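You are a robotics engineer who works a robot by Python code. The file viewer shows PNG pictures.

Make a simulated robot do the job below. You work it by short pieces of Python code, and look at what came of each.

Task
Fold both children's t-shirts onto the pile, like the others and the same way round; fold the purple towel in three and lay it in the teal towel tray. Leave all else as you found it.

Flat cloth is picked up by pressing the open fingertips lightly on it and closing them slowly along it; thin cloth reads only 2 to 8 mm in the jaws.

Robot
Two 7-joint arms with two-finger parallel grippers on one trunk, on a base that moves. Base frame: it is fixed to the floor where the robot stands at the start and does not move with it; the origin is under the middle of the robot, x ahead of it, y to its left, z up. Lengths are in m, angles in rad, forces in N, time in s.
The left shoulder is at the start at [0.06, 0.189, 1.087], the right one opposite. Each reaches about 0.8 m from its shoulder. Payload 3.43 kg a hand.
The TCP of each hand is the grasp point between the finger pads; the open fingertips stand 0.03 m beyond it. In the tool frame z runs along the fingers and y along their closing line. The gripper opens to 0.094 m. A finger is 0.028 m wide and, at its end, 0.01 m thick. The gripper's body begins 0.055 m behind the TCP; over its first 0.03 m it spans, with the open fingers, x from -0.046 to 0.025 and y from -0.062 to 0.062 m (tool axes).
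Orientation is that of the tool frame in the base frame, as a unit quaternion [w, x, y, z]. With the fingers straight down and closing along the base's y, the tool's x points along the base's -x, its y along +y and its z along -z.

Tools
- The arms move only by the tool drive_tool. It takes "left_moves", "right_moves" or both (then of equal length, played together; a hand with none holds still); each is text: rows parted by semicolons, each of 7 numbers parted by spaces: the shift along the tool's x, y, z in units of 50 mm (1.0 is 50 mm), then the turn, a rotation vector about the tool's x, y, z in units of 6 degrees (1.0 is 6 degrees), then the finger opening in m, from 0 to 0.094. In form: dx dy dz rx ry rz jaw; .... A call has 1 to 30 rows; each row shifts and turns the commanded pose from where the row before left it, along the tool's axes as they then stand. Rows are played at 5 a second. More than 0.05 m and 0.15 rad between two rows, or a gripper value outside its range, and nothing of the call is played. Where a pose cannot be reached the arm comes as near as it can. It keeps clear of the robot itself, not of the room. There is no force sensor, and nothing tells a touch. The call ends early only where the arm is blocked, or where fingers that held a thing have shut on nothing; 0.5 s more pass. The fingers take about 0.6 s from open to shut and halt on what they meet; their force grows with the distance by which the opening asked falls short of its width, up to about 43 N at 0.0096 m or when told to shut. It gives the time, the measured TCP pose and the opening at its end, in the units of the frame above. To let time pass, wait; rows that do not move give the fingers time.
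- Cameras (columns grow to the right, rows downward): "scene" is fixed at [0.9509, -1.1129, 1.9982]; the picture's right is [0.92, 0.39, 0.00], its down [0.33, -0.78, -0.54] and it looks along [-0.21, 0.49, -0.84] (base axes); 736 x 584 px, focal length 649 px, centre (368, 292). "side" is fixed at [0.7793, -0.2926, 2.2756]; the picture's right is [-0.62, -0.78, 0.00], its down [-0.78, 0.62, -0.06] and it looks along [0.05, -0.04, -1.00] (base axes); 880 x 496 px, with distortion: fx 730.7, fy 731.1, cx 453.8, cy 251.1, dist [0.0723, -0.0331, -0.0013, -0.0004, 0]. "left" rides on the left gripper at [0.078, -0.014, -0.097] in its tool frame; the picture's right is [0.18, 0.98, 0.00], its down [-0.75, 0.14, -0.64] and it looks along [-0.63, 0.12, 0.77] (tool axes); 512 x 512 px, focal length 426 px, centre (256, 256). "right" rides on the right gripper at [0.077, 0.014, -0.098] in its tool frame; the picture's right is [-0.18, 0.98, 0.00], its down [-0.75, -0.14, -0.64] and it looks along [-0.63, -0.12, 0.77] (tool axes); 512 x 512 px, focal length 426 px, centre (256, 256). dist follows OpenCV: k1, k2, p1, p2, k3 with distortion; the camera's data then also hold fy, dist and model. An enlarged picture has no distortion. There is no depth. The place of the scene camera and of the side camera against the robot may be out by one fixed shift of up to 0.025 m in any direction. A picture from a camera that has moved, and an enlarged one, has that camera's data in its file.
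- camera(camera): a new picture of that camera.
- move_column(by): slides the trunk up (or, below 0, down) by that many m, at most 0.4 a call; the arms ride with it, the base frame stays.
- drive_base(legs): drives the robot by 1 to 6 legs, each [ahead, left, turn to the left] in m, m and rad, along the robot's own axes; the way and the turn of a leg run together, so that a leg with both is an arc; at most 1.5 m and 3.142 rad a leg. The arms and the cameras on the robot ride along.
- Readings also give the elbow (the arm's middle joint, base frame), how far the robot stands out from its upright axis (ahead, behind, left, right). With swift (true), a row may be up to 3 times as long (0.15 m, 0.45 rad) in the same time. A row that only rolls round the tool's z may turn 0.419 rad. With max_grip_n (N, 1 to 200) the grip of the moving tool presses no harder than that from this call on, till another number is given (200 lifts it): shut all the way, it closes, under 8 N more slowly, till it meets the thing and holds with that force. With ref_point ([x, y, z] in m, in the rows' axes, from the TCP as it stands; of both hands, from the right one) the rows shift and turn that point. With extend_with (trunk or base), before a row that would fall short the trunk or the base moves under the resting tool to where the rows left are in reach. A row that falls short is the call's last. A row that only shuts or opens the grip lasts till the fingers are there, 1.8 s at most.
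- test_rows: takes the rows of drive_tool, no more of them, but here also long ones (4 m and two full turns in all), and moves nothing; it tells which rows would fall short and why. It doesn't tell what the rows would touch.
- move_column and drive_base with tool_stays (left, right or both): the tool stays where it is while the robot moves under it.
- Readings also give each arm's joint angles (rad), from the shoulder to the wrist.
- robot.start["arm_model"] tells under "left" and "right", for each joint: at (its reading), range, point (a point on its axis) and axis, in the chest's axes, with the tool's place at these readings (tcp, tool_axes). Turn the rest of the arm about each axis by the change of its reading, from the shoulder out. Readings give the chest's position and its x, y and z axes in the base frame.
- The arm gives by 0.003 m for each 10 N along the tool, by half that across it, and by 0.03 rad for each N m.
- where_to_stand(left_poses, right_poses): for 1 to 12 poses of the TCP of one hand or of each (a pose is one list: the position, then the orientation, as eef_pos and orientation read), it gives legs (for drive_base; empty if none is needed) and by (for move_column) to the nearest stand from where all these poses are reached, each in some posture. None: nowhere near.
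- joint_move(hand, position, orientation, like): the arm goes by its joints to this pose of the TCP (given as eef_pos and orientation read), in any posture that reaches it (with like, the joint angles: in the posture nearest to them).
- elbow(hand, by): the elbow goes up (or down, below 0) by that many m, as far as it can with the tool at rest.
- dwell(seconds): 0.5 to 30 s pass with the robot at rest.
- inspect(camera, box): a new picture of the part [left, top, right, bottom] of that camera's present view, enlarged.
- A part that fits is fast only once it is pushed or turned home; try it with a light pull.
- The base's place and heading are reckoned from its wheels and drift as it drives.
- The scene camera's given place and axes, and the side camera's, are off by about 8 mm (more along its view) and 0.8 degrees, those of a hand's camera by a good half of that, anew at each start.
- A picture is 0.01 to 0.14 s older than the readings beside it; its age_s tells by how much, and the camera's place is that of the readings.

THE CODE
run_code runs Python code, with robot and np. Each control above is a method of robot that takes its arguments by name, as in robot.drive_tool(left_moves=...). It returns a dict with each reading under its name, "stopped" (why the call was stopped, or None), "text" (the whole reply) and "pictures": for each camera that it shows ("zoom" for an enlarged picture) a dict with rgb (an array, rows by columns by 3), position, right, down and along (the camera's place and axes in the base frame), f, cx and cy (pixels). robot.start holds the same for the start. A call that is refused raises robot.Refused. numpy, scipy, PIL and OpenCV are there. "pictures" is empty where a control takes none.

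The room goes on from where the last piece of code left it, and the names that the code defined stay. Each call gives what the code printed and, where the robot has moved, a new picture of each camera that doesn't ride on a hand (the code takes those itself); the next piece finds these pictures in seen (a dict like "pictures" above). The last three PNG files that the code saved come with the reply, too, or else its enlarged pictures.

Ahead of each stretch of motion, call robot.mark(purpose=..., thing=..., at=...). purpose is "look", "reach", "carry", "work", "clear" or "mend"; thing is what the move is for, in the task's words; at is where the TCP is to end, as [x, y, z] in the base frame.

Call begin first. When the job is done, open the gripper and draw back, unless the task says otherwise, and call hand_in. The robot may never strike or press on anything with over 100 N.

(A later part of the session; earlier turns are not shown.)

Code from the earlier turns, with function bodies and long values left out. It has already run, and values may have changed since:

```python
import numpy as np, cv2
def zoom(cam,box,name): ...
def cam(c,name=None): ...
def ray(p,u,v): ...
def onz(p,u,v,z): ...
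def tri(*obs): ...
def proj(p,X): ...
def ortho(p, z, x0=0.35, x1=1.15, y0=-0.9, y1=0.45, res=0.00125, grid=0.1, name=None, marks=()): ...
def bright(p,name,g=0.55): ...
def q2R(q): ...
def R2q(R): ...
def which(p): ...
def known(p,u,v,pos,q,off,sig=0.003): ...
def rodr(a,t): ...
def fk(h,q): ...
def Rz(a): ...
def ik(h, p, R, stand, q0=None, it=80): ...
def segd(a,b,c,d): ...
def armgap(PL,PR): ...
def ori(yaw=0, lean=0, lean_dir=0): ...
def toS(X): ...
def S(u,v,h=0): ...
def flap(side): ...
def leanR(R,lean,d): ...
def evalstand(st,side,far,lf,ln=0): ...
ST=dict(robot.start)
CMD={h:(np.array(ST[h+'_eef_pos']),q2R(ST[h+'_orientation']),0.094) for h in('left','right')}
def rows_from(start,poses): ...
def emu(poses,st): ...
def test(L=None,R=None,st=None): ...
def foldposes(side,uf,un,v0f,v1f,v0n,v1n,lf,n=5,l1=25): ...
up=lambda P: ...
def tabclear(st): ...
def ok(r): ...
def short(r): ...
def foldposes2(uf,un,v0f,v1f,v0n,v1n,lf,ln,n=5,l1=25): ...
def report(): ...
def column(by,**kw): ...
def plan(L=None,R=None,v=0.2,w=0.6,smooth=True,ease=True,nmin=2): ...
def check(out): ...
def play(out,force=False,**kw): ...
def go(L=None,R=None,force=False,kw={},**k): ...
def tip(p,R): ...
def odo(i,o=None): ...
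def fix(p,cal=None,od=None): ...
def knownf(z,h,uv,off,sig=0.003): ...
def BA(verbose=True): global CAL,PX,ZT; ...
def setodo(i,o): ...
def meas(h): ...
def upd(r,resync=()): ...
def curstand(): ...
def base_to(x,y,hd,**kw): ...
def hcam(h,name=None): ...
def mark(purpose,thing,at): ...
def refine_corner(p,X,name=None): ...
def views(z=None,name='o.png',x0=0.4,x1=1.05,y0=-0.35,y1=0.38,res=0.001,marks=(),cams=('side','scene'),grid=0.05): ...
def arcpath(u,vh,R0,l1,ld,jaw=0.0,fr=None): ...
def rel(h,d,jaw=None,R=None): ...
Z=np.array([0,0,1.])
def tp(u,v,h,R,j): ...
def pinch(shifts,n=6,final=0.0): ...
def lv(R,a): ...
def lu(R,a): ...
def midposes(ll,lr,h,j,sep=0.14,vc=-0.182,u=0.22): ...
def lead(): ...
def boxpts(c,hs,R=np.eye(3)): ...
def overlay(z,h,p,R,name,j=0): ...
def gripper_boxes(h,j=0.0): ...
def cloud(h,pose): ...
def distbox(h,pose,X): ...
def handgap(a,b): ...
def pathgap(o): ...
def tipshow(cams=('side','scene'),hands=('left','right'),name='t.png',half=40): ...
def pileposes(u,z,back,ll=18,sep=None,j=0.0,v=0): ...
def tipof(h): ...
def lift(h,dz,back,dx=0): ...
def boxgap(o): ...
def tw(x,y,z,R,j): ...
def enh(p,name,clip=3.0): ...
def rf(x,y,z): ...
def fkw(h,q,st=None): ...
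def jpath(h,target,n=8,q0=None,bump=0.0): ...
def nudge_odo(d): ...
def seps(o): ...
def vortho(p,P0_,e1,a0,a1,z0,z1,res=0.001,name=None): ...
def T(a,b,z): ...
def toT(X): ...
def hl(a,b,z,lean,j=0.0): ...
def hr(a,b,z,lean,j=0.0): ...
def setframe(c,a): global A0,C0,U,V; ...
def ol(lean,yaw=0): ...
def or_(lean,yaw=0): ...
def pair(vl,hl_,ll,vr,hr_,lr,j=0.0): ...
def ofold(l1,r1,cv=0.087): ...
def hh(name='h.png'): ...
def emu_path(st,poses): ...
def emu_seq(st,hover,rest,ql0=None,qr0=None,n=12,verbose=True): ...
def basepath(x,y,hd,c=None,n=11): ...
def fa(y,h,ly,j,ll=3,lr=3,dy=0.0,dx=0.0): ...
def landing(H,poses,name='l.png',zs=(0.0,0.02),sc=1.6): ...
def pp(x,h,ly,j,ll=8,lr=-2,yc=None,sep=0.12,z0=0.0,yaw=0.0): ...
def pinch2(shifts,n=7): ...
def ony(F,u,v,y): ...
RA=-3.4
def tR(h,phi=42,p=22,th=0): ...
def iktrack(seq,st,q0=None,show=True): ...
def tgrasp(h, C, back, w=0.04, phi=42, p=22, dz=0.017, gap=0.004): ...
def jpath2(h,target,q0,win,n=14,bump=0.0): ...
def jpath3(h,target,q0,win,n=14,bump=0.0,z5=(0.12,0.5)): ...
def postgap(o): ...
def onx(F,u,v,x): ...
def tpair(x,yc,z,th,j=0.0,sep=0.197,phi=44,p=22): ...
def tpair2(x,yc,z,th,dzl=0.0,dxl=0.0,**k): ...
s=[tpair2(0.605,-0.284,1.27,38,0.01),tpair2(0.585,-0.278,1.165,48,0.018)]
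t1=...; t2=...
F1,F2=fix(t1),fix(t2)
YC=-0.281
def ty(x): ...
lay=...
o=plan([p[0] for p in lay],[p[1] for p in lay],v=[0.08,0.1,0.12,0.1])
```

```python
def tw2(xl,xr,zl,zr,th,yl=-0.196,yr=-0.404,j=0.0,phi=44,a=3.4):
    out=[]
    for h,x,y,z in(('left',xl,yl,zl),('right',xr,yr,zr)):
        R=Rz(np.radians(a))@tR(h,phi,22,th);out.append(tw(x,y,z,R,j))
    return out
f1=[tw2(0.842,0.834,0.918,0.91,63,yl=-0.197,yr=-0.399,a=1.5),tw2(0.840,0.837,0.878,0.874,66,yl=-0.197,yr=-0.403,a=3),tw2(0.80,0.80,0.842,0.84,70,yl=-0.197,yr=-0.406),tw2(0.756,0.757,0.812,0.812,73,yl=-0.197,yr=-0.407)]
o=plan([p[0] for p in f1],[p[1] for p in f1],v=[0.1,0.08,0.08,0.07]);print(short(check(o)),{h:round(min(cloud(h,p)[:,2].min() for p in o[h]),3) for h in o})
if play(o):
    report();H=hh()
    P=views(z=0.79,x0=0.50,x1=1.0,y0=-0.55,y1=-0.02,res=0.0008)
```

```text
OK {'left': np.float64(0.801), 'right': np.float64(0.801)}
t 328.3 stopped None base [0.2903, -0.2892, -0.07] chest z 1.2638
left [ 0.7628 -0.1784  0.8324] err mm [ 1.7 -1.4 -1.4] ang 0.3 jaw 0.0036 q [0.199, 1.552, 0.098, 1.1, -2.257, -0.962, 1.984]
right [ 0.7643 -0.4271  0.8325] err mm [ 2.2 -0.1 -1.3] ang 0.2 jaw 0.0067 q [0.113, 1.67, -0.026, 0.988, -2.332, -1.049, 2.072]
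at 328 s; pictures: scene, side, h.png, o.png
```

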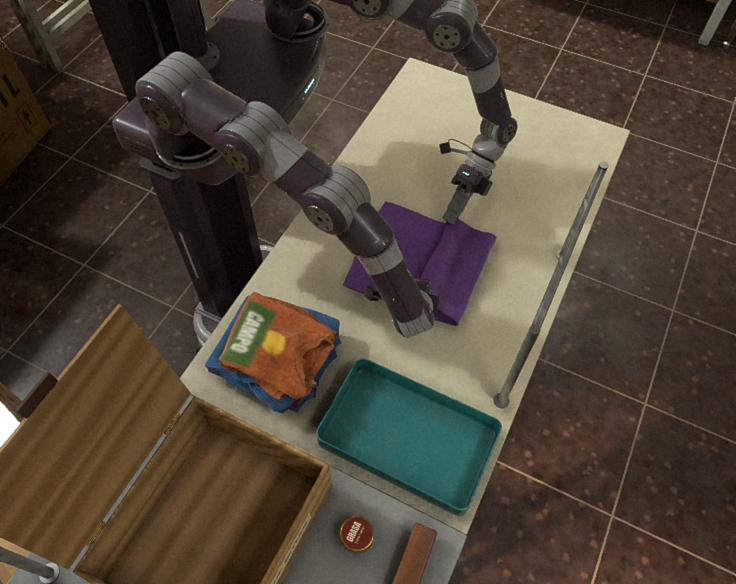

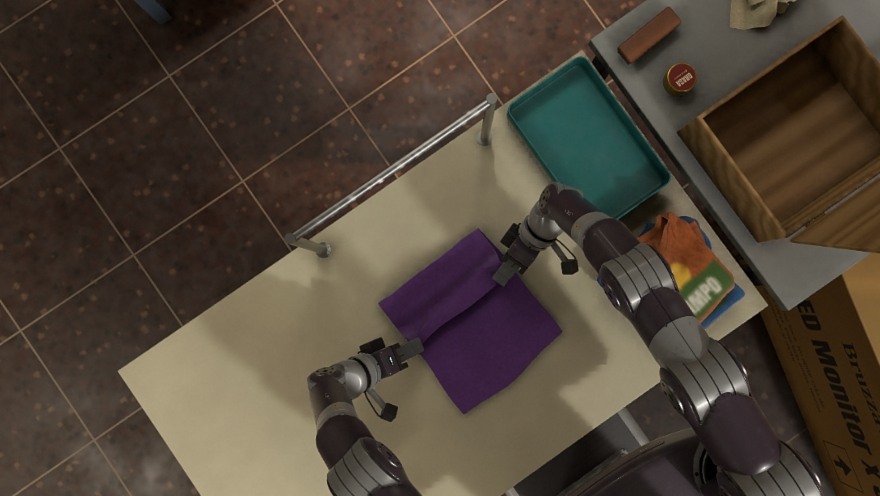

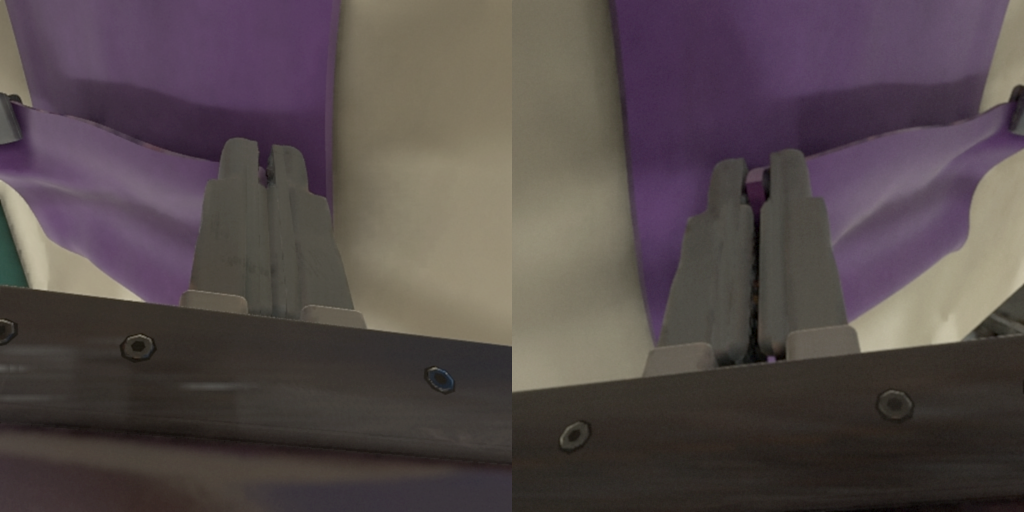

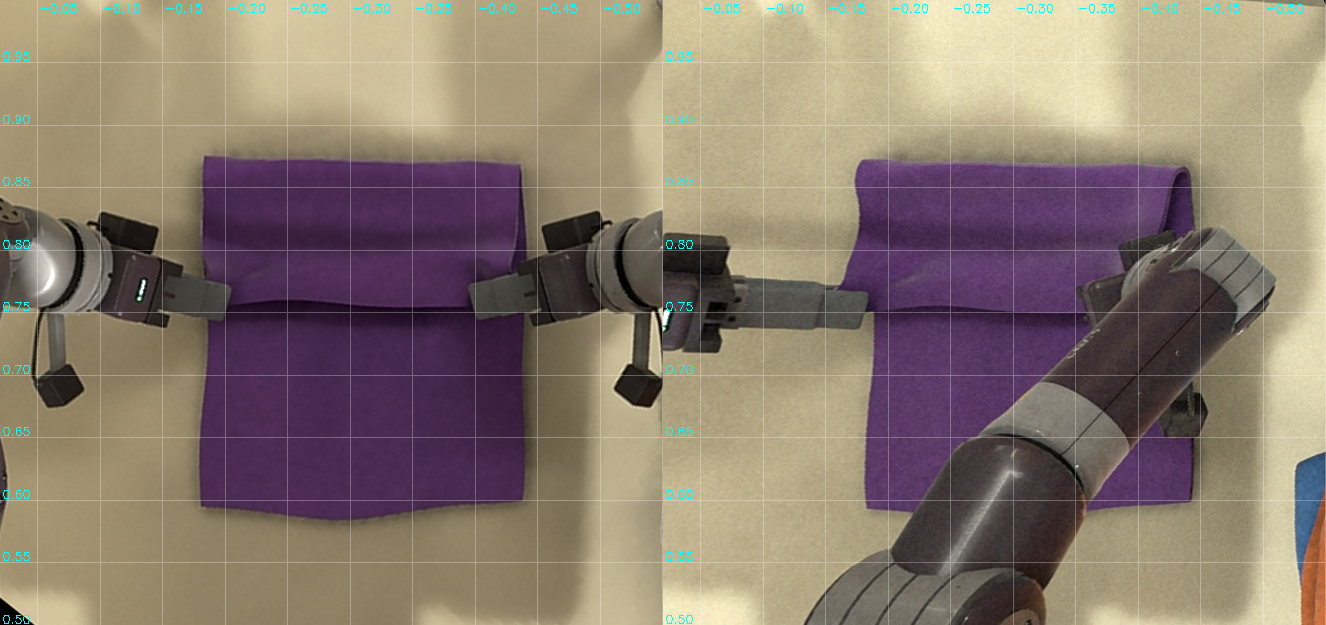

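```python
def f2p(x,h,lx,j,sep=0.20,yc=-0.31,dxr=0.0,yawr=-90):
    out=[]
    for hn,s in(('left',1),('right',-1)):
        y=yc+s*sep/2;xx=x+(dxr if s<0 else 0);c=curstand();sh=np.array(c[:2])+Rz(c[2])[:2,:2]@[0.05,s*0.189]
        d=np.degrees(np.arctan2(y-sh[1],xx-sh[0]))
        R=leanR(ori(-90 if s>0 else yawr),lx,d);out.append(tw(xx,y,ZT+h,R,j))
    return out
TC=np.array([0.859,-0.708]);TAng=-4.0
def trp(v,z,lv,j,sep=0.17,ll=0,lr=0,lvl=None,u=0.0):
    e1=np.array([np.cos(np.radians(TAng)),np.sin(np.radians(TAng))]);e2=np.array([-e1[1],e1[0]]);out=[]
    for s,l,lv_ in((-1,ll,lv if lvl is None else lvl),(1,lr,lv)):
        p=TC+(u+s*sep/2)*e1+v*e2;R=leanR(leanR(ori(TAng),l,TAng),lv_,TAng-90);out.append(tw(p[0],p[1],z,R,j))
    return out
for hd,bx,by,cz in((15,0.38,-0.43,1.2),(5,0.42,-0.43,1.2),(25,0.36,-0.44,1.2),(15,0.38,-0.43,1.264)):
    st=(bx,by,np.radians(hd),cz);print(st,np.round(tabclear(st),3))
    for lvl in(15,30):
        seq=[trp(-0.04,0.96,0,0,lvl=lvl),trp(-0.055,0.90,0,0,lvl=lvl),trp(0.0,0.87,0,0,lvl=lvl),trp(0.04,0.81,0,0,lvl=lvl),trp(0.05,0.90,0,0.03,lvl=lvl)]
        qs={'left':np.array([-0.9,0.8,0.5,1.2,0,0.3,0.5]),'right':np.array([0.4,0.8,0.5,1.5,0,0.4,0.0])};e=0;gp=9
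        for pr in seq:
            PP={}
            for h,p in zip(('left','right'),pr):
                qs[h],e_,PP[h]=ik(h,p[0],p[1],st,qs[h],150);e=max(e,e_)
            gp=min(gp,armgap(PP['left'],PP['right']))
        print('  ',lvl,round(e,3),round(gp,3),round(min(handgap(*pr) for pr in seq),3),np.round(qs['left'],2),np.round(qs['right'],2))
```

```text
(0.38, -0.43, np.float64(0.2617993877991494), 1.2) [0.027 0.038]
   15 0.015 0.017 0.018 [-1.    1.24 -0.07  1.14  0.32  0.7   0.43] [ 0.41  0.85  0.35  1.32 -0.    0.63 -0.07]
   30 0.0 0.034 0.027 [-0.91  0.94  0.51  0.93  0.82  0.61 -0.07] [ 0.41  0.85  0.35  1.32 -0.    0.63 -0.07]
(0.42, -0.43, np.float64(0.08726646259971647), 1.2) [0.028 0.024]
   15 0.0 0.019 0.018 [-0.92  0.83  0.48  1.14  0.38  0.53  0.46] [ 0.2   0.81  0.37  1.37  0.    0.6  -0.04]
   30 0.0 0.034 0.027 [-0.83  0.68  0.77  1.11  1.06  0.47 -0.26] [ 0.2   0.81  0.37  1.37  0.    0.6  -0.04]
(0.36, -0.44, np.float64(0.4363323129985824), 1.2) [0.013 0.031]
   15 0.034 -0.002 0.018 [-1.1   1.45 -0.2   0.87  0.28  0.9   0.43] [ 0.61  0.83  0.36  1.34 -0.    0.62 -0.1 ]
   30 0.008 0.03 0.027 [-1.01  1.28 -0.    1.03  0.74  0.71 -0.04] [ 0.61  0.83  0.36  1.34 -0.    0.62 -0.1 ]
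(0.38, -0.43, np.float64(0.2617993877991494), 1.264) [0.027 0.038]
   15 0.019 0.021 0.018 [-1.    1.36  0.02  0.97  0.34  0.65  0.41] [ 0.41  1.    0.37  1.22 -0.    0.55 -0.07]
   30 0.0 0.034 0.027 [-0.91  1.11  0.57  0.75  0.86  0.59 -0.12] [ 0.41  1.    0.37  1.22 -0.    0.55 -0.07]
at 328 s; pictures: none, as the robot has not moved
```

```python
def release_side(h,dx):
    p,R,j=CMD[h];n=R[:,1]*np.sign(R[2,1]);f=R[:,2]
    p1=p+np.array([dx,0,-0.002]);p2=p1+n*0.013;p3=p2-f*0.022+np.array([0,np.sign(-f[1])*0.012,-0.006]);p4=p3-f*0.035+0.01*Z
    return [(p1,R,0.0),(p2,R,0.03),(p3,R,0.034),(p4,R,0.04)]
rL,rR=release_side('left',-0.008),release_side('right',-0.008)
hov=f2p(0.602,0.07,7,0.054,sep=0.205,yc=-0.31,dxr=0.004)
def jpath4(h,start,target,q0,n=12,f5=0.7,j6hold=-0.3,bump=0.0):
    st=curstand();qa,e,_=ik(h,start[0],start[1],st,np.array(ST[h+'_joint angles']),200)
    qb,e,_=ik(h,target[0],target[1],st,np.array(q0),200)
    if e>0.002: print('ik err',e)
    out=[]
    for f in np.linspace(0,1,n+1)[1:]:
        q=qa+(qb-qa)*f;g=min(1,f/f5);q[4]=qa[4]+(qb[4]-qa[4])*g
        q[5]=np.interp(f,[0,f5,1],[qa[5],min(j6hold,qb[5]),qb[5]])
        q[6]=(qa[6]+qa[4])+((qb[6]+qb[4])-(qa[6]+qa[4]))*f-q[4]
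        p,R=fkw(h,q)
        t0=start[0]+0.03*start[1][:,2];t1=target[0]+0.03*target[1][:,2]
        out.append((p+bump*np.sin(np.pi*f)*Z,R,start[2]+(target[2]-start[2])*f))
    out[-1]=target;return out,qa,qb
Lp,qa,qb=jpath4('left',rL[-1],hov[0],[-0.2,0.6,0.6,2.0,0,0.0,-1.4],bump=0.0);print(np.round(qa,2),np.round(qb,2))
Rp,qa,qb=jpath4('right',rR[-1],hov[1],[-0.2,0.6,0.6,2.0,0,0.0,1.8],bump=0.0);print(np.round(qa,2),np.round(qb,2))
for a,b in zip(Lp,Rp):print(np.round(a[0]+0.03*a[1][:,2],3),np.round(a[1][:,2],2),np.round(b[0]+0.03*b[1][:,2],3),np.round(b[1][:,2],2),round(handgap(a,b),3))
rest=[f2p(0.602,0.002,7,0.054),f2p(0.62,0.003,5,0),f2p(0.66,0.09,3,0),f2p(0.74,0.115,0,0),f2p(0.82,0.07,0,0),f2p(0.845,0.04,0,0),f2p(0.88,0.08,5,0.05)]
print(short(test(rL+Lp+[p[0] for p in rest],rR+Rp+[p[1] for p in rest])))
```

```text
[ 0.29  1.39  0.11  1.24 -2.33 -1.    1.97] [-0.33  0.77  0.73  1.88  0.01 -0.36 -1.19]
[ 0.2   1.5  -0.01  1.14 -2.39 -1.08  2.05] [-0.31  0.79  0.7   1.85  0.   -0.31  1.81]
[ 0.783 -0.194  0.873] [-0.01 -0.72 -0.69] [ 0.79  -0.41   0.876] [ 0.01  0.73 -0.68] 0.163
[ 0.808 -0.219  0.878] [ 0.14 -0.72 -0.68] [ 0.821 -0.387  0.884] [ 0.19  0.74 -0.65] 0.114
[ 0.825 -0.232  0.879] [ 0.28 -0.67 -0.68] [ 0.844 -0.379  0.887] [ 0.35  0.68 -0.64] 0.091
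[ 0.834 -0.233  0.875] [ 0.38 -0.59 -0.71] [ 0.856 -0.382  0.884] [ 0.46  0.58 -0.67] 0.091
[ 0.83  -0.227  0.867] [ 0.44 -0.48 -0.76] [ 0.854 -0.394  0.875] [ 0.52  0.46 -0.72] 0.109
[ 0.815 -0.216  0.857] [ 0.45 -0.35 -0.82] [ 0.837 -0.41   0.863] [ 0.53  0.32 -0.79] 0.132
[ 0.787 -0.202  0.847] [ 0.42 -0.22 -0.88] [ 0.805 -0.426  0.85 ] [ 0.48  0.18 -0.86] 0.126
[ 0.748 -0.188  0.839] [ 0.34 -0.1  -0.93] [ 0.76  -0.439  0.84 ] [ 0.38  0.07 -0.92] 0.12
[ 0.709 -0.19   0.839] [ 0.27 -0.06 -0.96] [ 0.718 -0.435  0.839] [ 0.29  0.03 -0.96] 0.1
[ 0.673 -0.199  0.842] [ 0.22 -0.06 -0.97] [ 0.681 -0.424  0.841] [ 0.23  0.04 -0.97] 0.082
[ 0.638 -0.205  0.846] [ 0.17 -0.06 -0.98] [ 0.644 -0.417  0.845] [ 0.18  0.03 -0.98] 0.069
[ 0.602 -0.208  0.851] [ 0.11 -0.05 -0.99] [ 0.606 -0.412  0.851] [ 0.12  0.03 -0.99] 0.061
OK
at 328 s; pictures: scene, side
```

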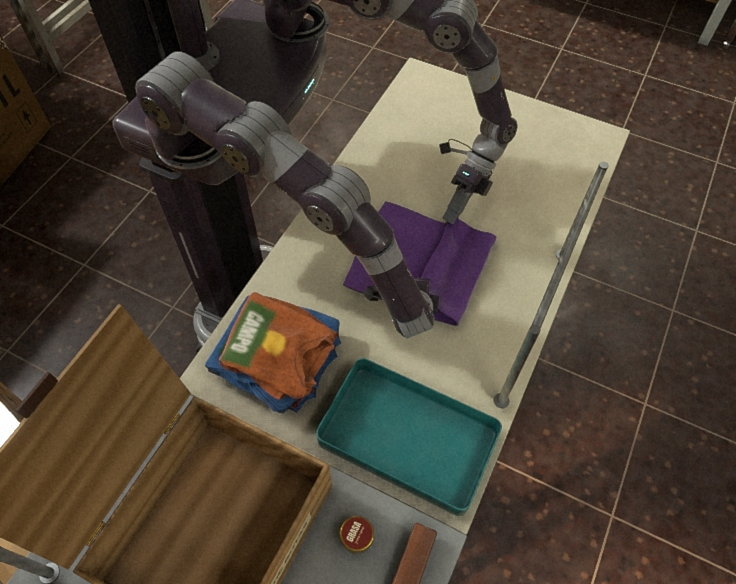

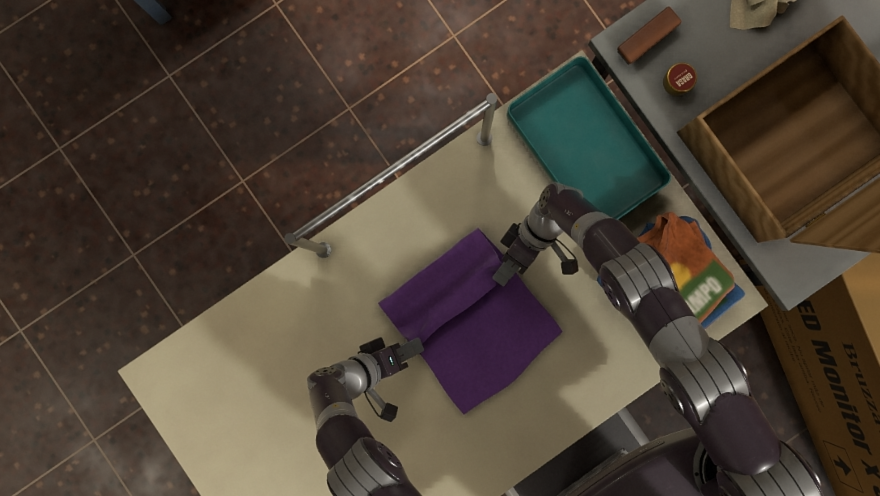

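```python
print(short(test(rL+[hov[0]]+[p[0] for p in rest],rR+[hov[1]]+[p[1] for p in rest])))
o1=plan(rL,rR,v=[0.04,0.035,0.06,0.12])
mark('clear','purple towel',rR[-1][0])
if play(o1):
    o2=plan([hov[0]],[hov[1]],v=0.2,w=0.7);print(len(o2['left']),pathgap(o2),{h:round(min(cloud(h,p)[:,2].min() for p in o2[h]),3) for h in o2})
    mark('reach','purple towel: its other end',hov[1][0])
    if play(o2):
        report();H=hh()
        P=views(z=0.785,x0=0.50,x1=1.0,y0=-0.55,y1=-0.02,res=0.0008)
```

```text
OK
15 0.061 {'left': np.float64(0.838), 'right': np.float64(0.837)}
t 334.3 stopped None base [0.2902, -0.2892, -0.07] chest z 1.2633
left [ 0.6005 -0.2073  0.88  ] err mm [ 1.9 -1.1 -0.5] ang 0.1 jaw 0.0542 q [-0.335, 0.197, 1.609, 1.215, -1.639, 0.003, 0.466]
right [ 0.6051 -0.414   0.8794] err mm [ 2.7 -0.6 -1.1] ang 0.2 jaw 0.0521 q [-0.297, 0.817, 0.641, 1.88, -0.007, -0.323, 1.812]
at 334 s; pictures: scene, side, h.png, o.png
```

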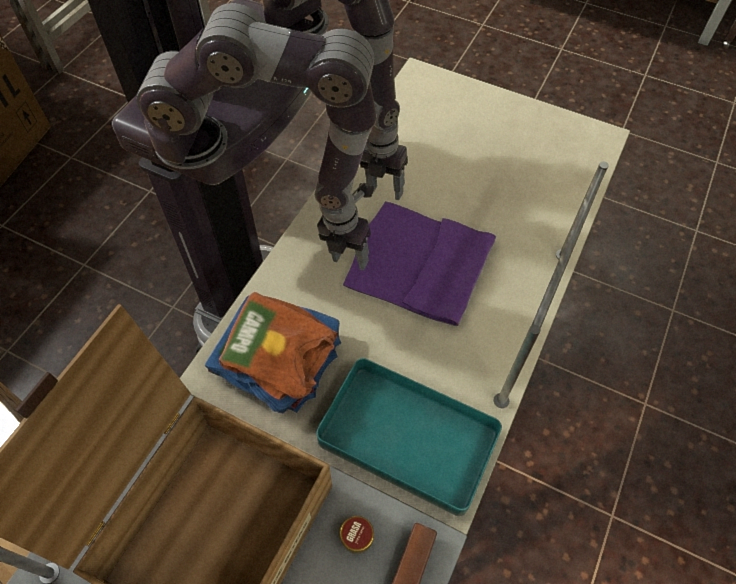

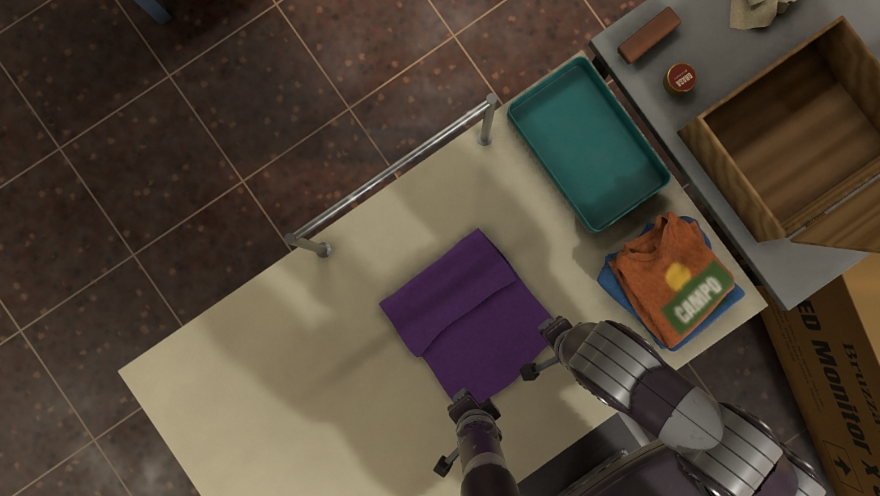

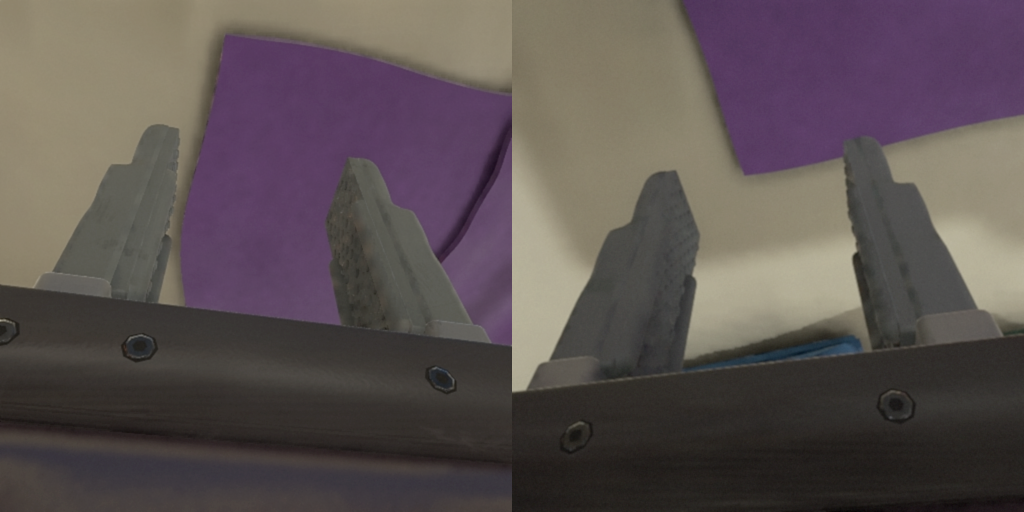

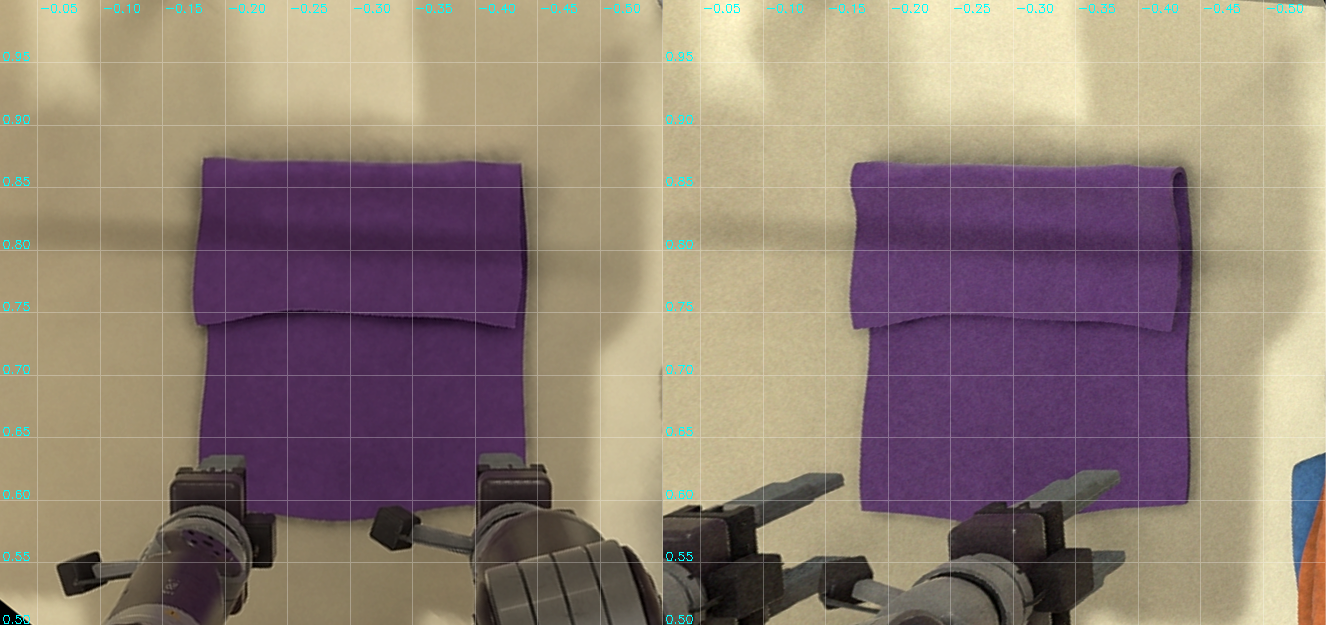

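```python
Fl,Fr=fix(H['left']),fix(H['right'])
print(onz(Fl,226,35,ZT+0.006),onz(Fr,745-512,175,ZT+0.006))
g=f2p(0.596,0.004,7,0.054,sep=0.205,yc=-0.31,dxr=0.004)
landing(H,{'left':g[0],'right':g[1]},zs=(0.0,))
kf=dict(sep=0.205,yc=-0.31,dxr=0.002)
rest=[g,f2p(0.62,0.003,7,0,**kf),f2p(0.635,0.05,4,0,**kf),f2p(0.68,0.09,0,0,**kf),f2p(0.74,0.10,-5,0,**kf),f2p(0.80,0.07,-8,0,**kf),f2p(0.825,0.035,-8,0,**kf),f2p(0.87,0.05,0,0.05,**kf),f2p(0.87,0.09,0,0.05,**kf)]
print(short(test([p[0] for p in rest],[p[1] for p in rest])))
```

```text
[ 0.5924 -0.1794  0.7867] [ 0.5971 -0.4359  0.7867]
OK
at 334 s; pictures: scene, side, l.png
```

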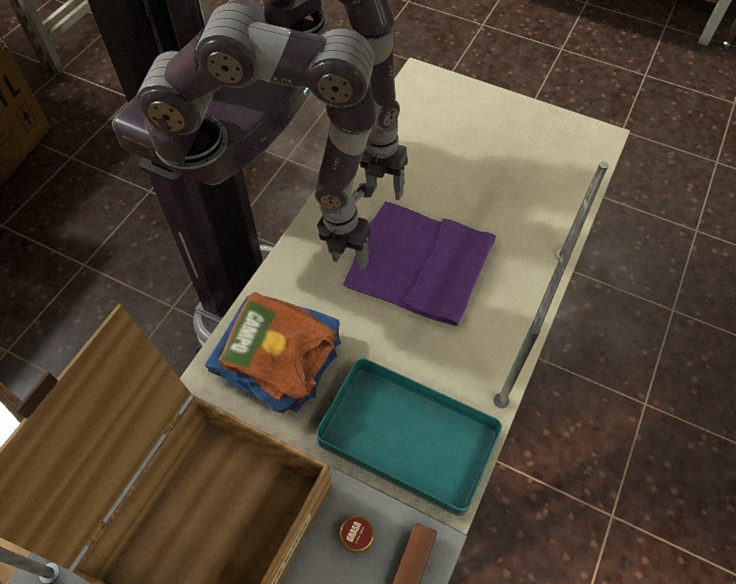

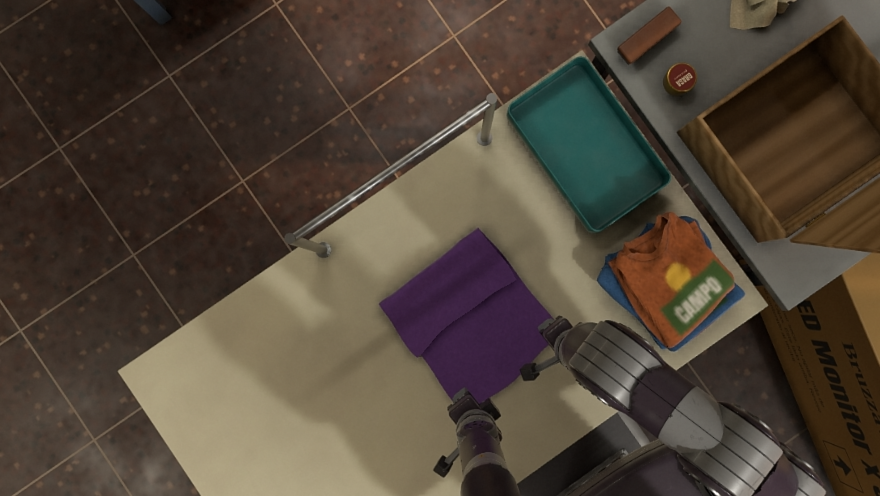

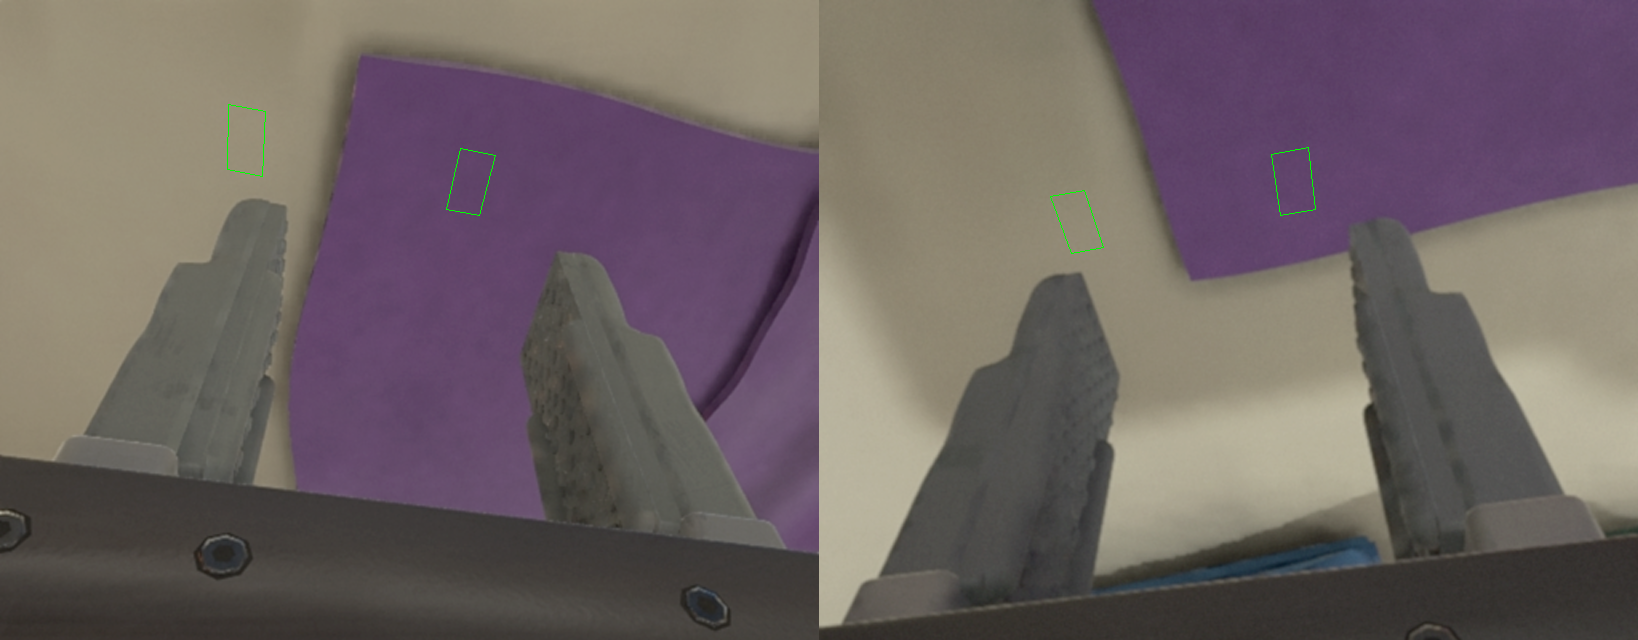

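```python
kf=dict(sep=0.205,yc=-0.308,dxr=0.004)
g=f2p(0.594,0.004,7,0.054,**kf);g1=f2p(0.594,0.022,7,0.054,**kf)
if go([g1[0],g[0]],[g1[1],g[1]],v=[0.12,0.04]):
    report();H=hh()
```

```text
t 337.4 stopped None base [0.2903, -0.2892, -0.07] chest z 1.2234
left [ 0.592  -0.2055  0.8217] err mm [ 1.4 -1.3  7.2] ang 0.9 jaw 0.0542 q [-0.339, 0.239, 1.677, 1.117, -1.634, 0.002, 0.459]
right [ 0.5974 -0.4123  0.8155] err mm [ 2.9 -0.9  1. ] ang 0.3 jaw 0.0518 q [-0.312, 0.927, 0.606, 1.862, 0.003, -0.375, 1.815]
at 337 s; pictures: scene, side, h.png
```

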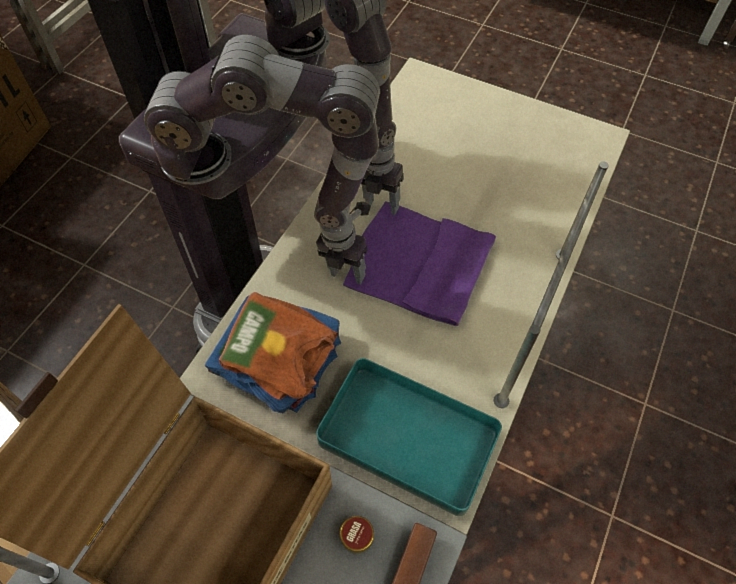

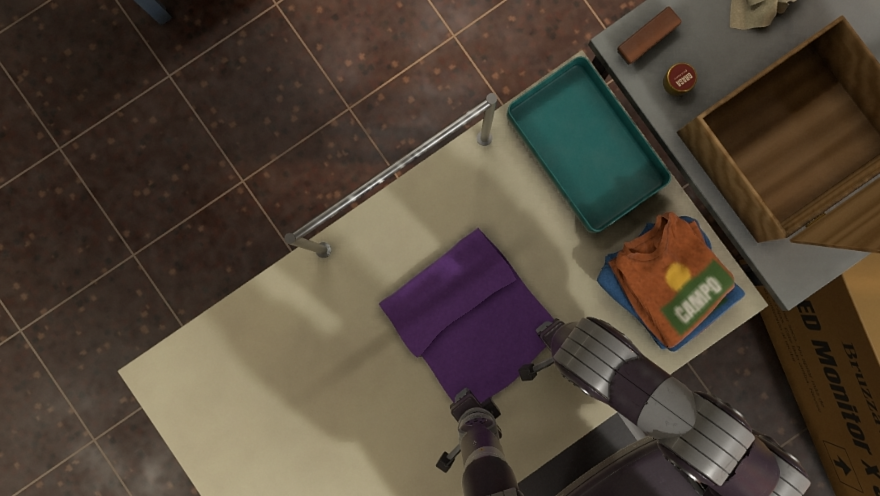

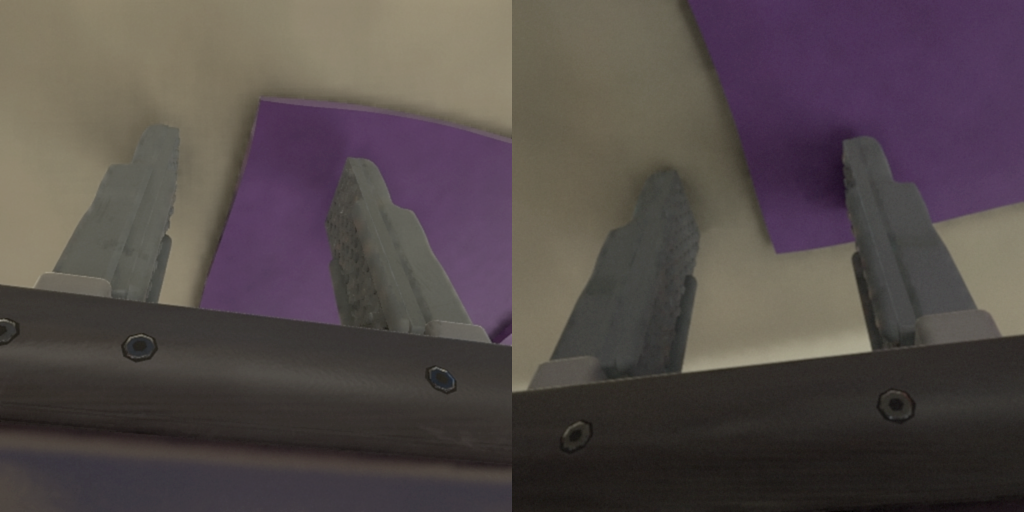

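```python
Rl=leanR(f2p(0.594,0.004,5,0.054,**kf)[0][1],3.5,-90)
tl=tw(0.594,-0.2055,ZT+0.004,Rl,0.054)
print(short(test([tl],None)))
go([tl],None,v=0.03,w=0.2);report();H=hh()
```

```text
OK
t 338.5 stopped None base [0.2903, -0.2892, -0.07] chest z 1.2233
left [ 0.5934 -0.2049  0.8292] err mm [ 1.8 -2.2 14.7] ang 1.5 jaw 0.0542 q [-0.29, 0.267, 1.58, 1.204, -1.653, -0.058, 0.433]
right [ 0.5974 -0.4122  0.8154] err mm [ 2.9 -0.8  0.9] ang 0.3 jaw 0.0518 q [-0.312, 0.927, 0.606, 1.862, 0.005, -0.374, 1.813]
at 338 s; pictures: scene, side, h.png
```

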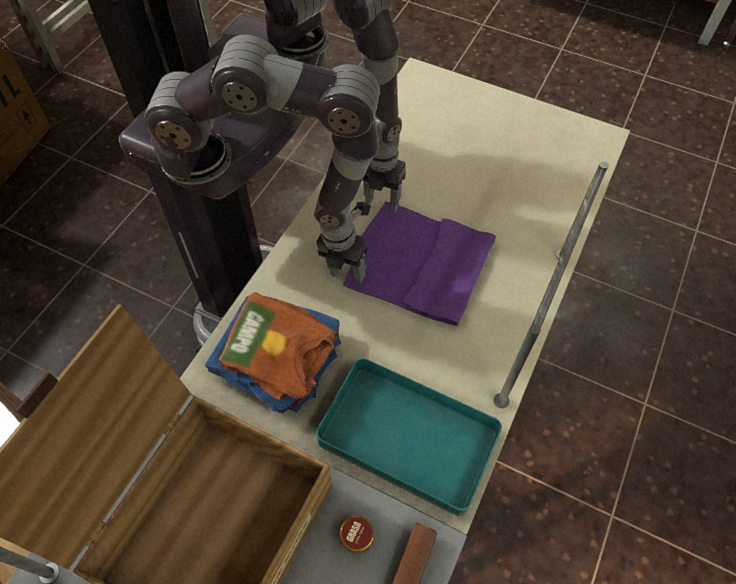

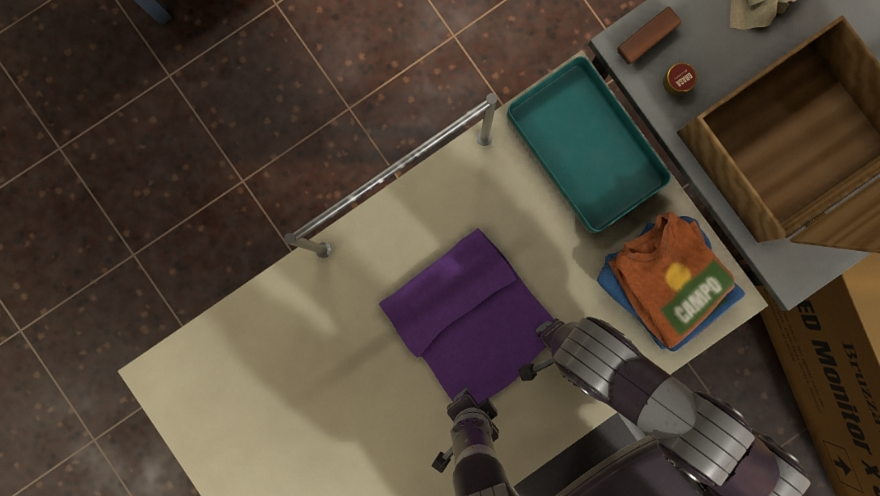

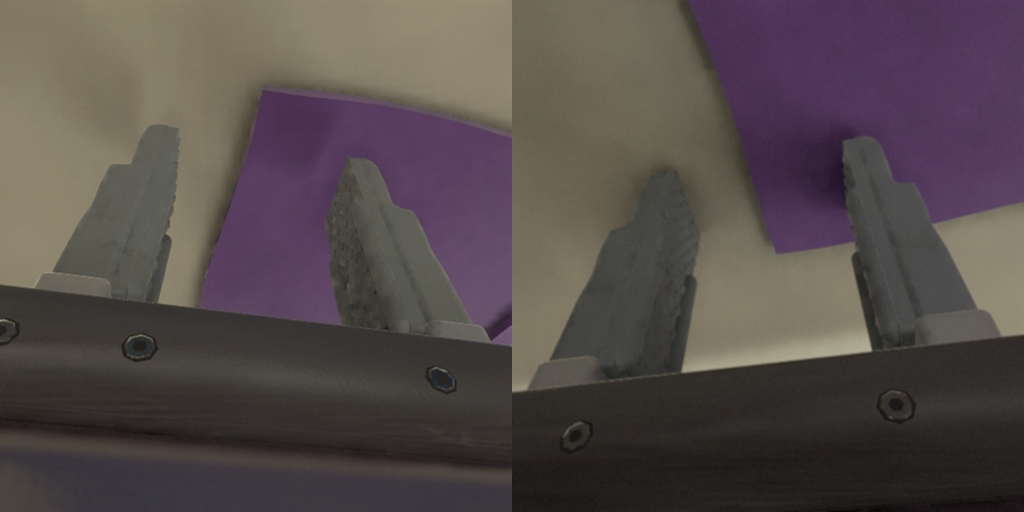

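```python
print(ST['left_elbow'],ST['right_elbow'])
r=robot.elbow(hand='left',by=-0.05);upd(r);print(r['text'][-400:]);report()
```

```text
[0.5339, -0.1693, 1.2998] [0.613, -0.411, 1.2901]
.051]
right_gripper_width: 0.0518
right_joint angles: [-0.312, 0.927, 0.606, 1.862, 0.005, -0.375, 1.813]
right_elbow: [0.613, -0.411, 1.2901]
trunk travel left (down, up): [-0.796, 0.194]
robot x, y, heading: [0.2903, -0.2892, -0.07]
stands out: [0.4, 0.26, 0.27, 0.27]
chest position: [0.2892, -0.2879, 1.2233]
chest axes: [[0.9975, -0.0713, -0.0013], [0.0713, 0.9975, 0.0], [0.0013, -0.0001, 1.0]]
t 338.9 stopped None base [0.2903, -0.2892, -0.07] chest z 1.2233
left [ 0.5937 -0.2046  0.8296] err mm [ 2.1 -1.9 15.1] ang 1.5 jaw 0.0542 q [-0.288, 0.267, 1.576, 1.208, -1.653, -0.058, 0.431]
right [ 0.5974 -0.4122  0.8154] err mm [ 2.9 -0.8  0.9] ang 0.3 jaw 0.0518 q [-0.312, 0.927, 0.606, 1.862, 0.005, -0.375, 1.813]
at 339 s; pictures: scene, side
```

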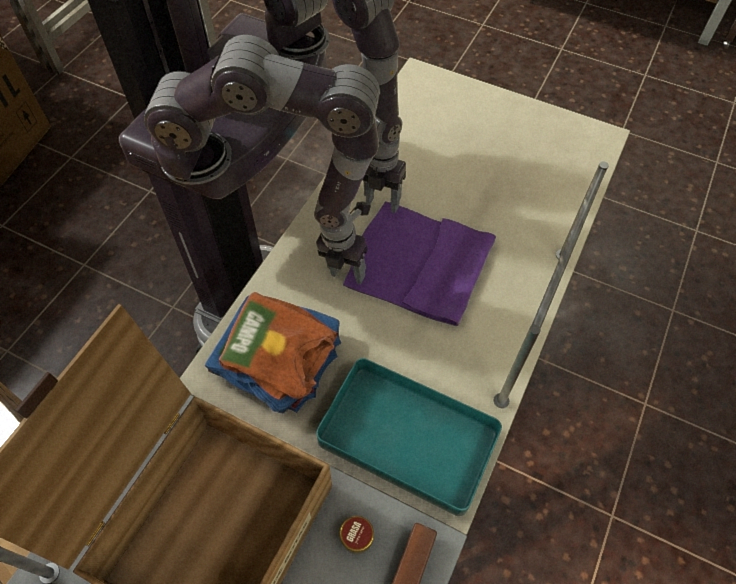

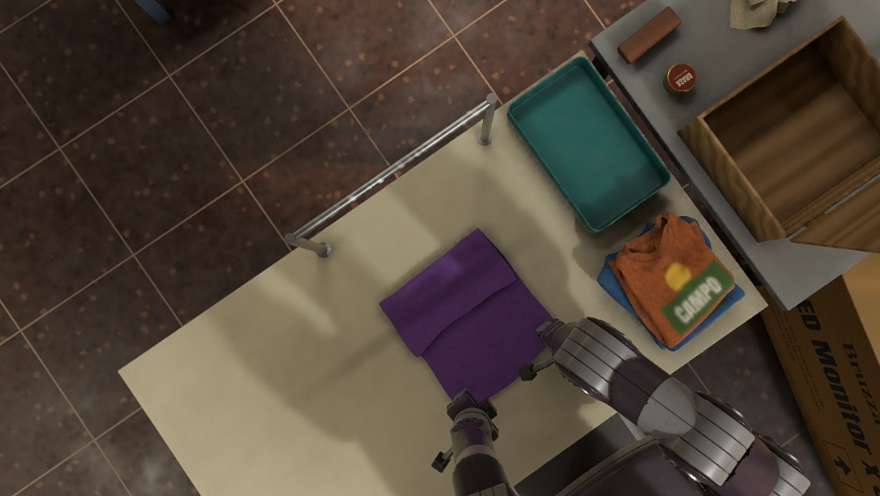

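```python
print(r['text'][:700]);print({k:v for k,v in r.items() if k not in('text','pictures')}.keys())
rr=robot.test_rows(left_moves='0 0 0 0 0 0 0.054');print(rr['text'][:600])
rr=robot.test_rows(left_moves='0 0 0.3 0 0 0 0.054');print(rr['text'][:600])
t1=zoom('scene',[270,0,460,240],'z1.png');bright(t1,'z1.png',0.55)
st=curstand();print(np.round(ik('left',*meas('left'),st,np.array(ST['left_joint angles']))[2],3))
```

```text
time: 338.9
left_eef_pos: [0.6029, -0.2066, 0.8296]
left_orientation: [0.05, 0.711, 0.702, -0.009]
left_gripper_width: 0.0542
left_joint angles: [-0.288, 0.267, 1.576, 1.208, -1.653, -0.058, 0.431]
left_elbow: [0.5339, -0.1689, 1.3011]
left hand out of reach, approached as far as the arm can: row 1
right_eef_pos: [0.6047, -0.4143, 0.8154]
right_orientation: [0.031, 0.708, 0.704, 0.051]
right_gripper_width: 0.0518
right_joint angles: [-0.312, 0.927, 0.606, 1.862, 0.005, -0.375, 1.813]
right_elbow: [0.613, -0.411, 1.2901]
trunk travel left (down, up): [-0.796, 0.194]
robot x, y, heading: [0.2903, -0.2892, -0.07]
stands out: [0.4, 0.26, 0.27, 0.27]
chest position: [0.2892, -0.2879, 1.2233]
ches
dict_keys(['stopped', 'time', 'left_eef_pos', 'left_orientation', 'left_gripper_width', 'left_joint angles', 'left_elbow', 'left hand out of reach, approached as far as the arm can', 'right_eef_pos', 'right_orientation', 'right_gripper_width', 'right_joint angles', 'right_elbow', 'trunk travel left (down, up)', 'robot x, y, heading', 'stands out', 'chest position', 'chest axes'])
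every row is in reach
every row is in reach
[[ 0.352 -0.105  1.124]
 [ 0.352 -0.105  1.224]
 [ 0.392 -0.119  1.377]
 [ 0.527 -0.168  1.3  ]
 [ 0.566 -0.182  1.217]
 [ 0.582 -0.188  1.034]
 [ 0.586 -0.193  0.964]
 [ 0.59  -0.2    0.889]
 [ 0.595 -0.207  0.8  ]
 [ 0.588 -0.126  0.923]]
at 339 s; pictures: scene, side, z1.png
```

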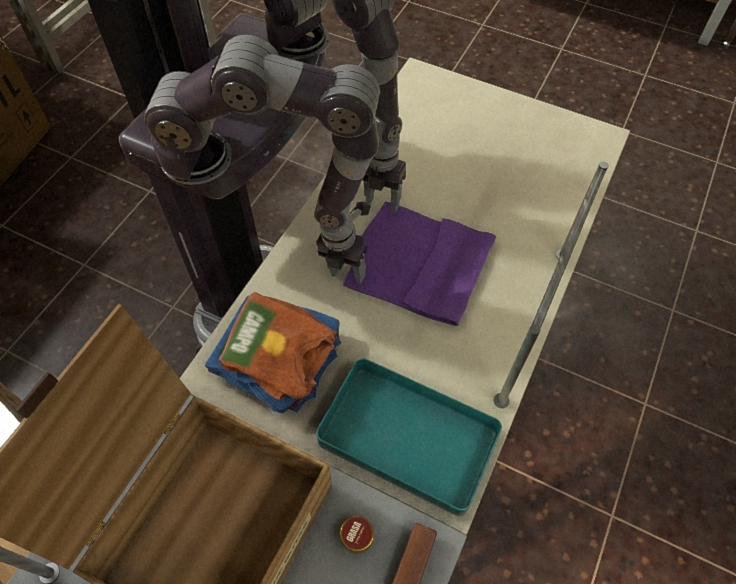

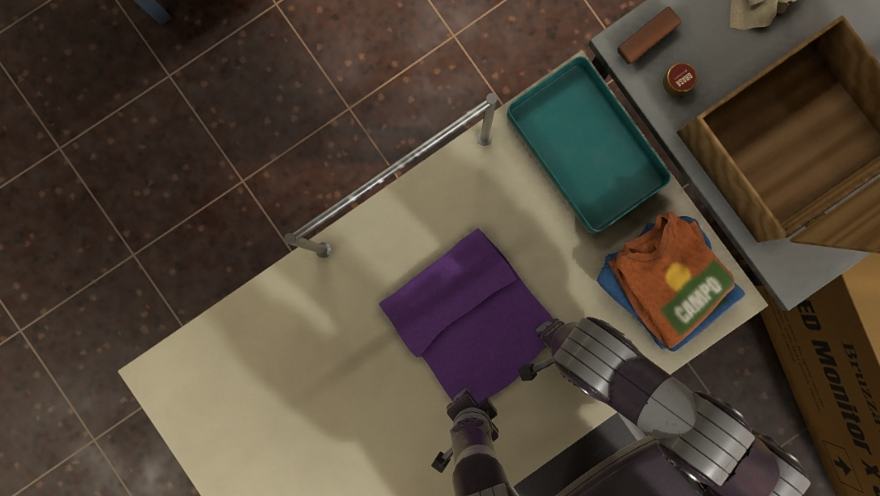

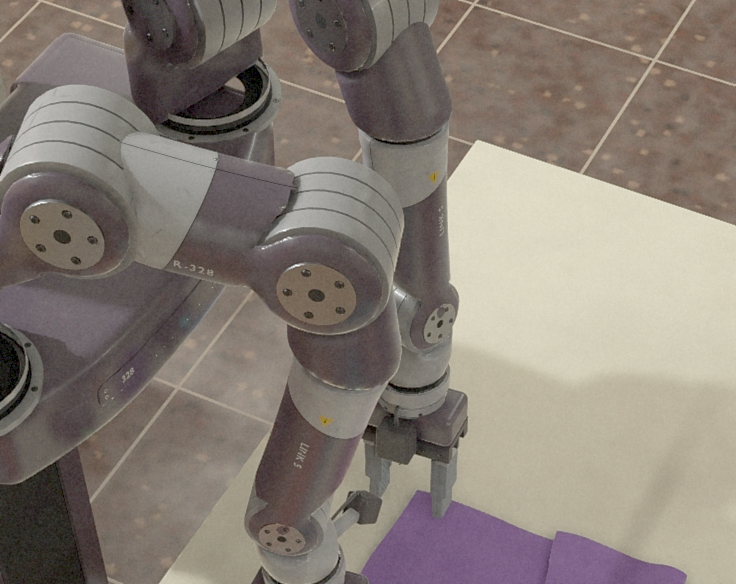

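```python
r=robot.drive_tool(left_moves='0 0 0.1 0 0 0 0.054');upd(r);print([k for k in r if 'reach' in k]);report()
```

```text
[]
t 339.4 stopped None base [0.2903, -0.2892, -0.07] chest z 1.2233
left [ 0.5932 -0.2049  0.8244] err mm [ 1.6 -2.2  9.9] ang 1.6 jaw 0.0542 q [-0.29, 0.284, 1.588, 1.18, -1.649, -0.058, 0.429]
right [ 0.5974 -0.4122  0.8154] err mm [ 2.9 -0.8  0.9] ang 0.3 jaw 0.0518 q [-0.312, 0.927, 0.606, 1.862, 0.003, -0.374, 1.813]
at 339 s; pictures: scene, side
```

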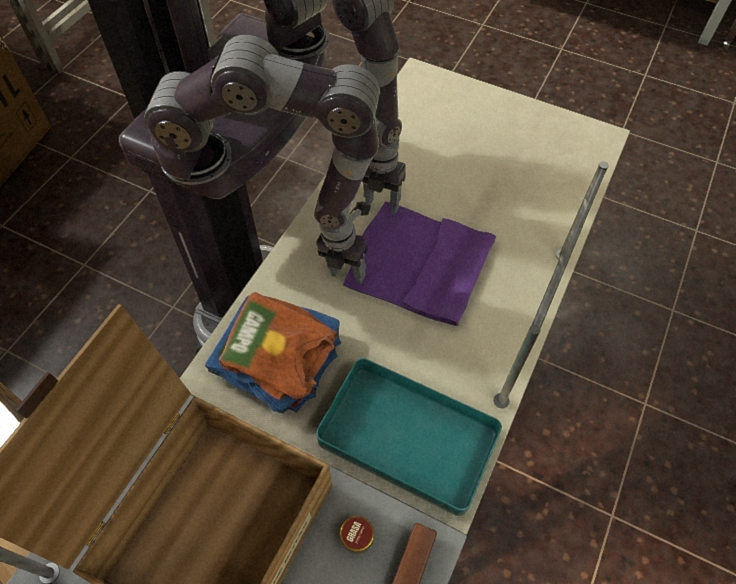

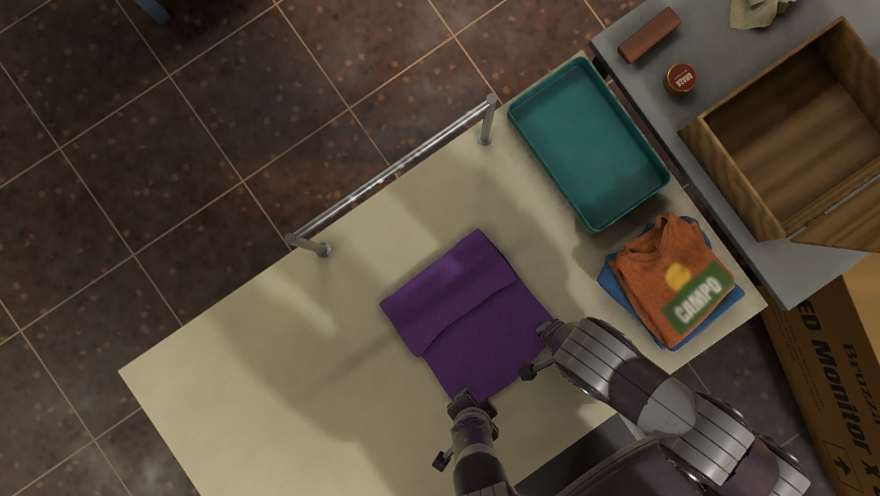

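```python
_play0=play
def play(out,force=False,**kw):
    if not force:
        r=check(out)
        if not ok(r): print('NOT PLAYED:',r['text']);return False
    hs=list(out);n=len(out[hs[0]]);k=int(np.ceil(n/30));m=int(np.ceil(n/k))
    for i in range(0,n,m):
        r=robot.drive_tool(**{h+'_moves':rows_from(CMD[h],out[h][i:i+m]) for h in hs},**kw)
        for h in hs: CMD[h]=out[h][i:i+m][-1]
        upd(r)
        sh=[(k_,r[k_]) for k_ in r if 'reach' in k_]
        if r['stopped'] or sh: print('STOPPED',r['stopped'],sh);upd(r,hs);return False
    return True
CMD['left']=(*meas('left'),0.054)
t=tipof('left');print(t,CMD['left'][1][:,2])
o={'left':[(CMD['left'][0]+np.array([-0.0005*i,0,-0.0033*i]),CMD['left'][1],0.054) for i in(1,2,3)]}
play(o);report();H=hh()
```

```text
[ 0.5949 -0.2073  0.7945] [ 0.0567 -0.0818 -0.995 ]
t 340.3 stopped None base [0.2903, -0.2892, -0.07] chest z 1.2234
left [ 0.5924 -0.2048  0.8144] err mm [ 0.7  0.1 -0.1] ang 0.2 jaw 0.0542 q [-0.291, 0.314, 1.621, 1.117, -1.641, -0.058, 0.422]
right [ 0.5974 -0.4122  0.8154] err mm [ 2.9 -0.8  0.9] ang 0.3 jaw 0.0518 q [-0.312, 0.927, 0.606, 1.862, 0.003, -0.375, 1.813]
at 340 s; pictures: scene, side, h.png
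```

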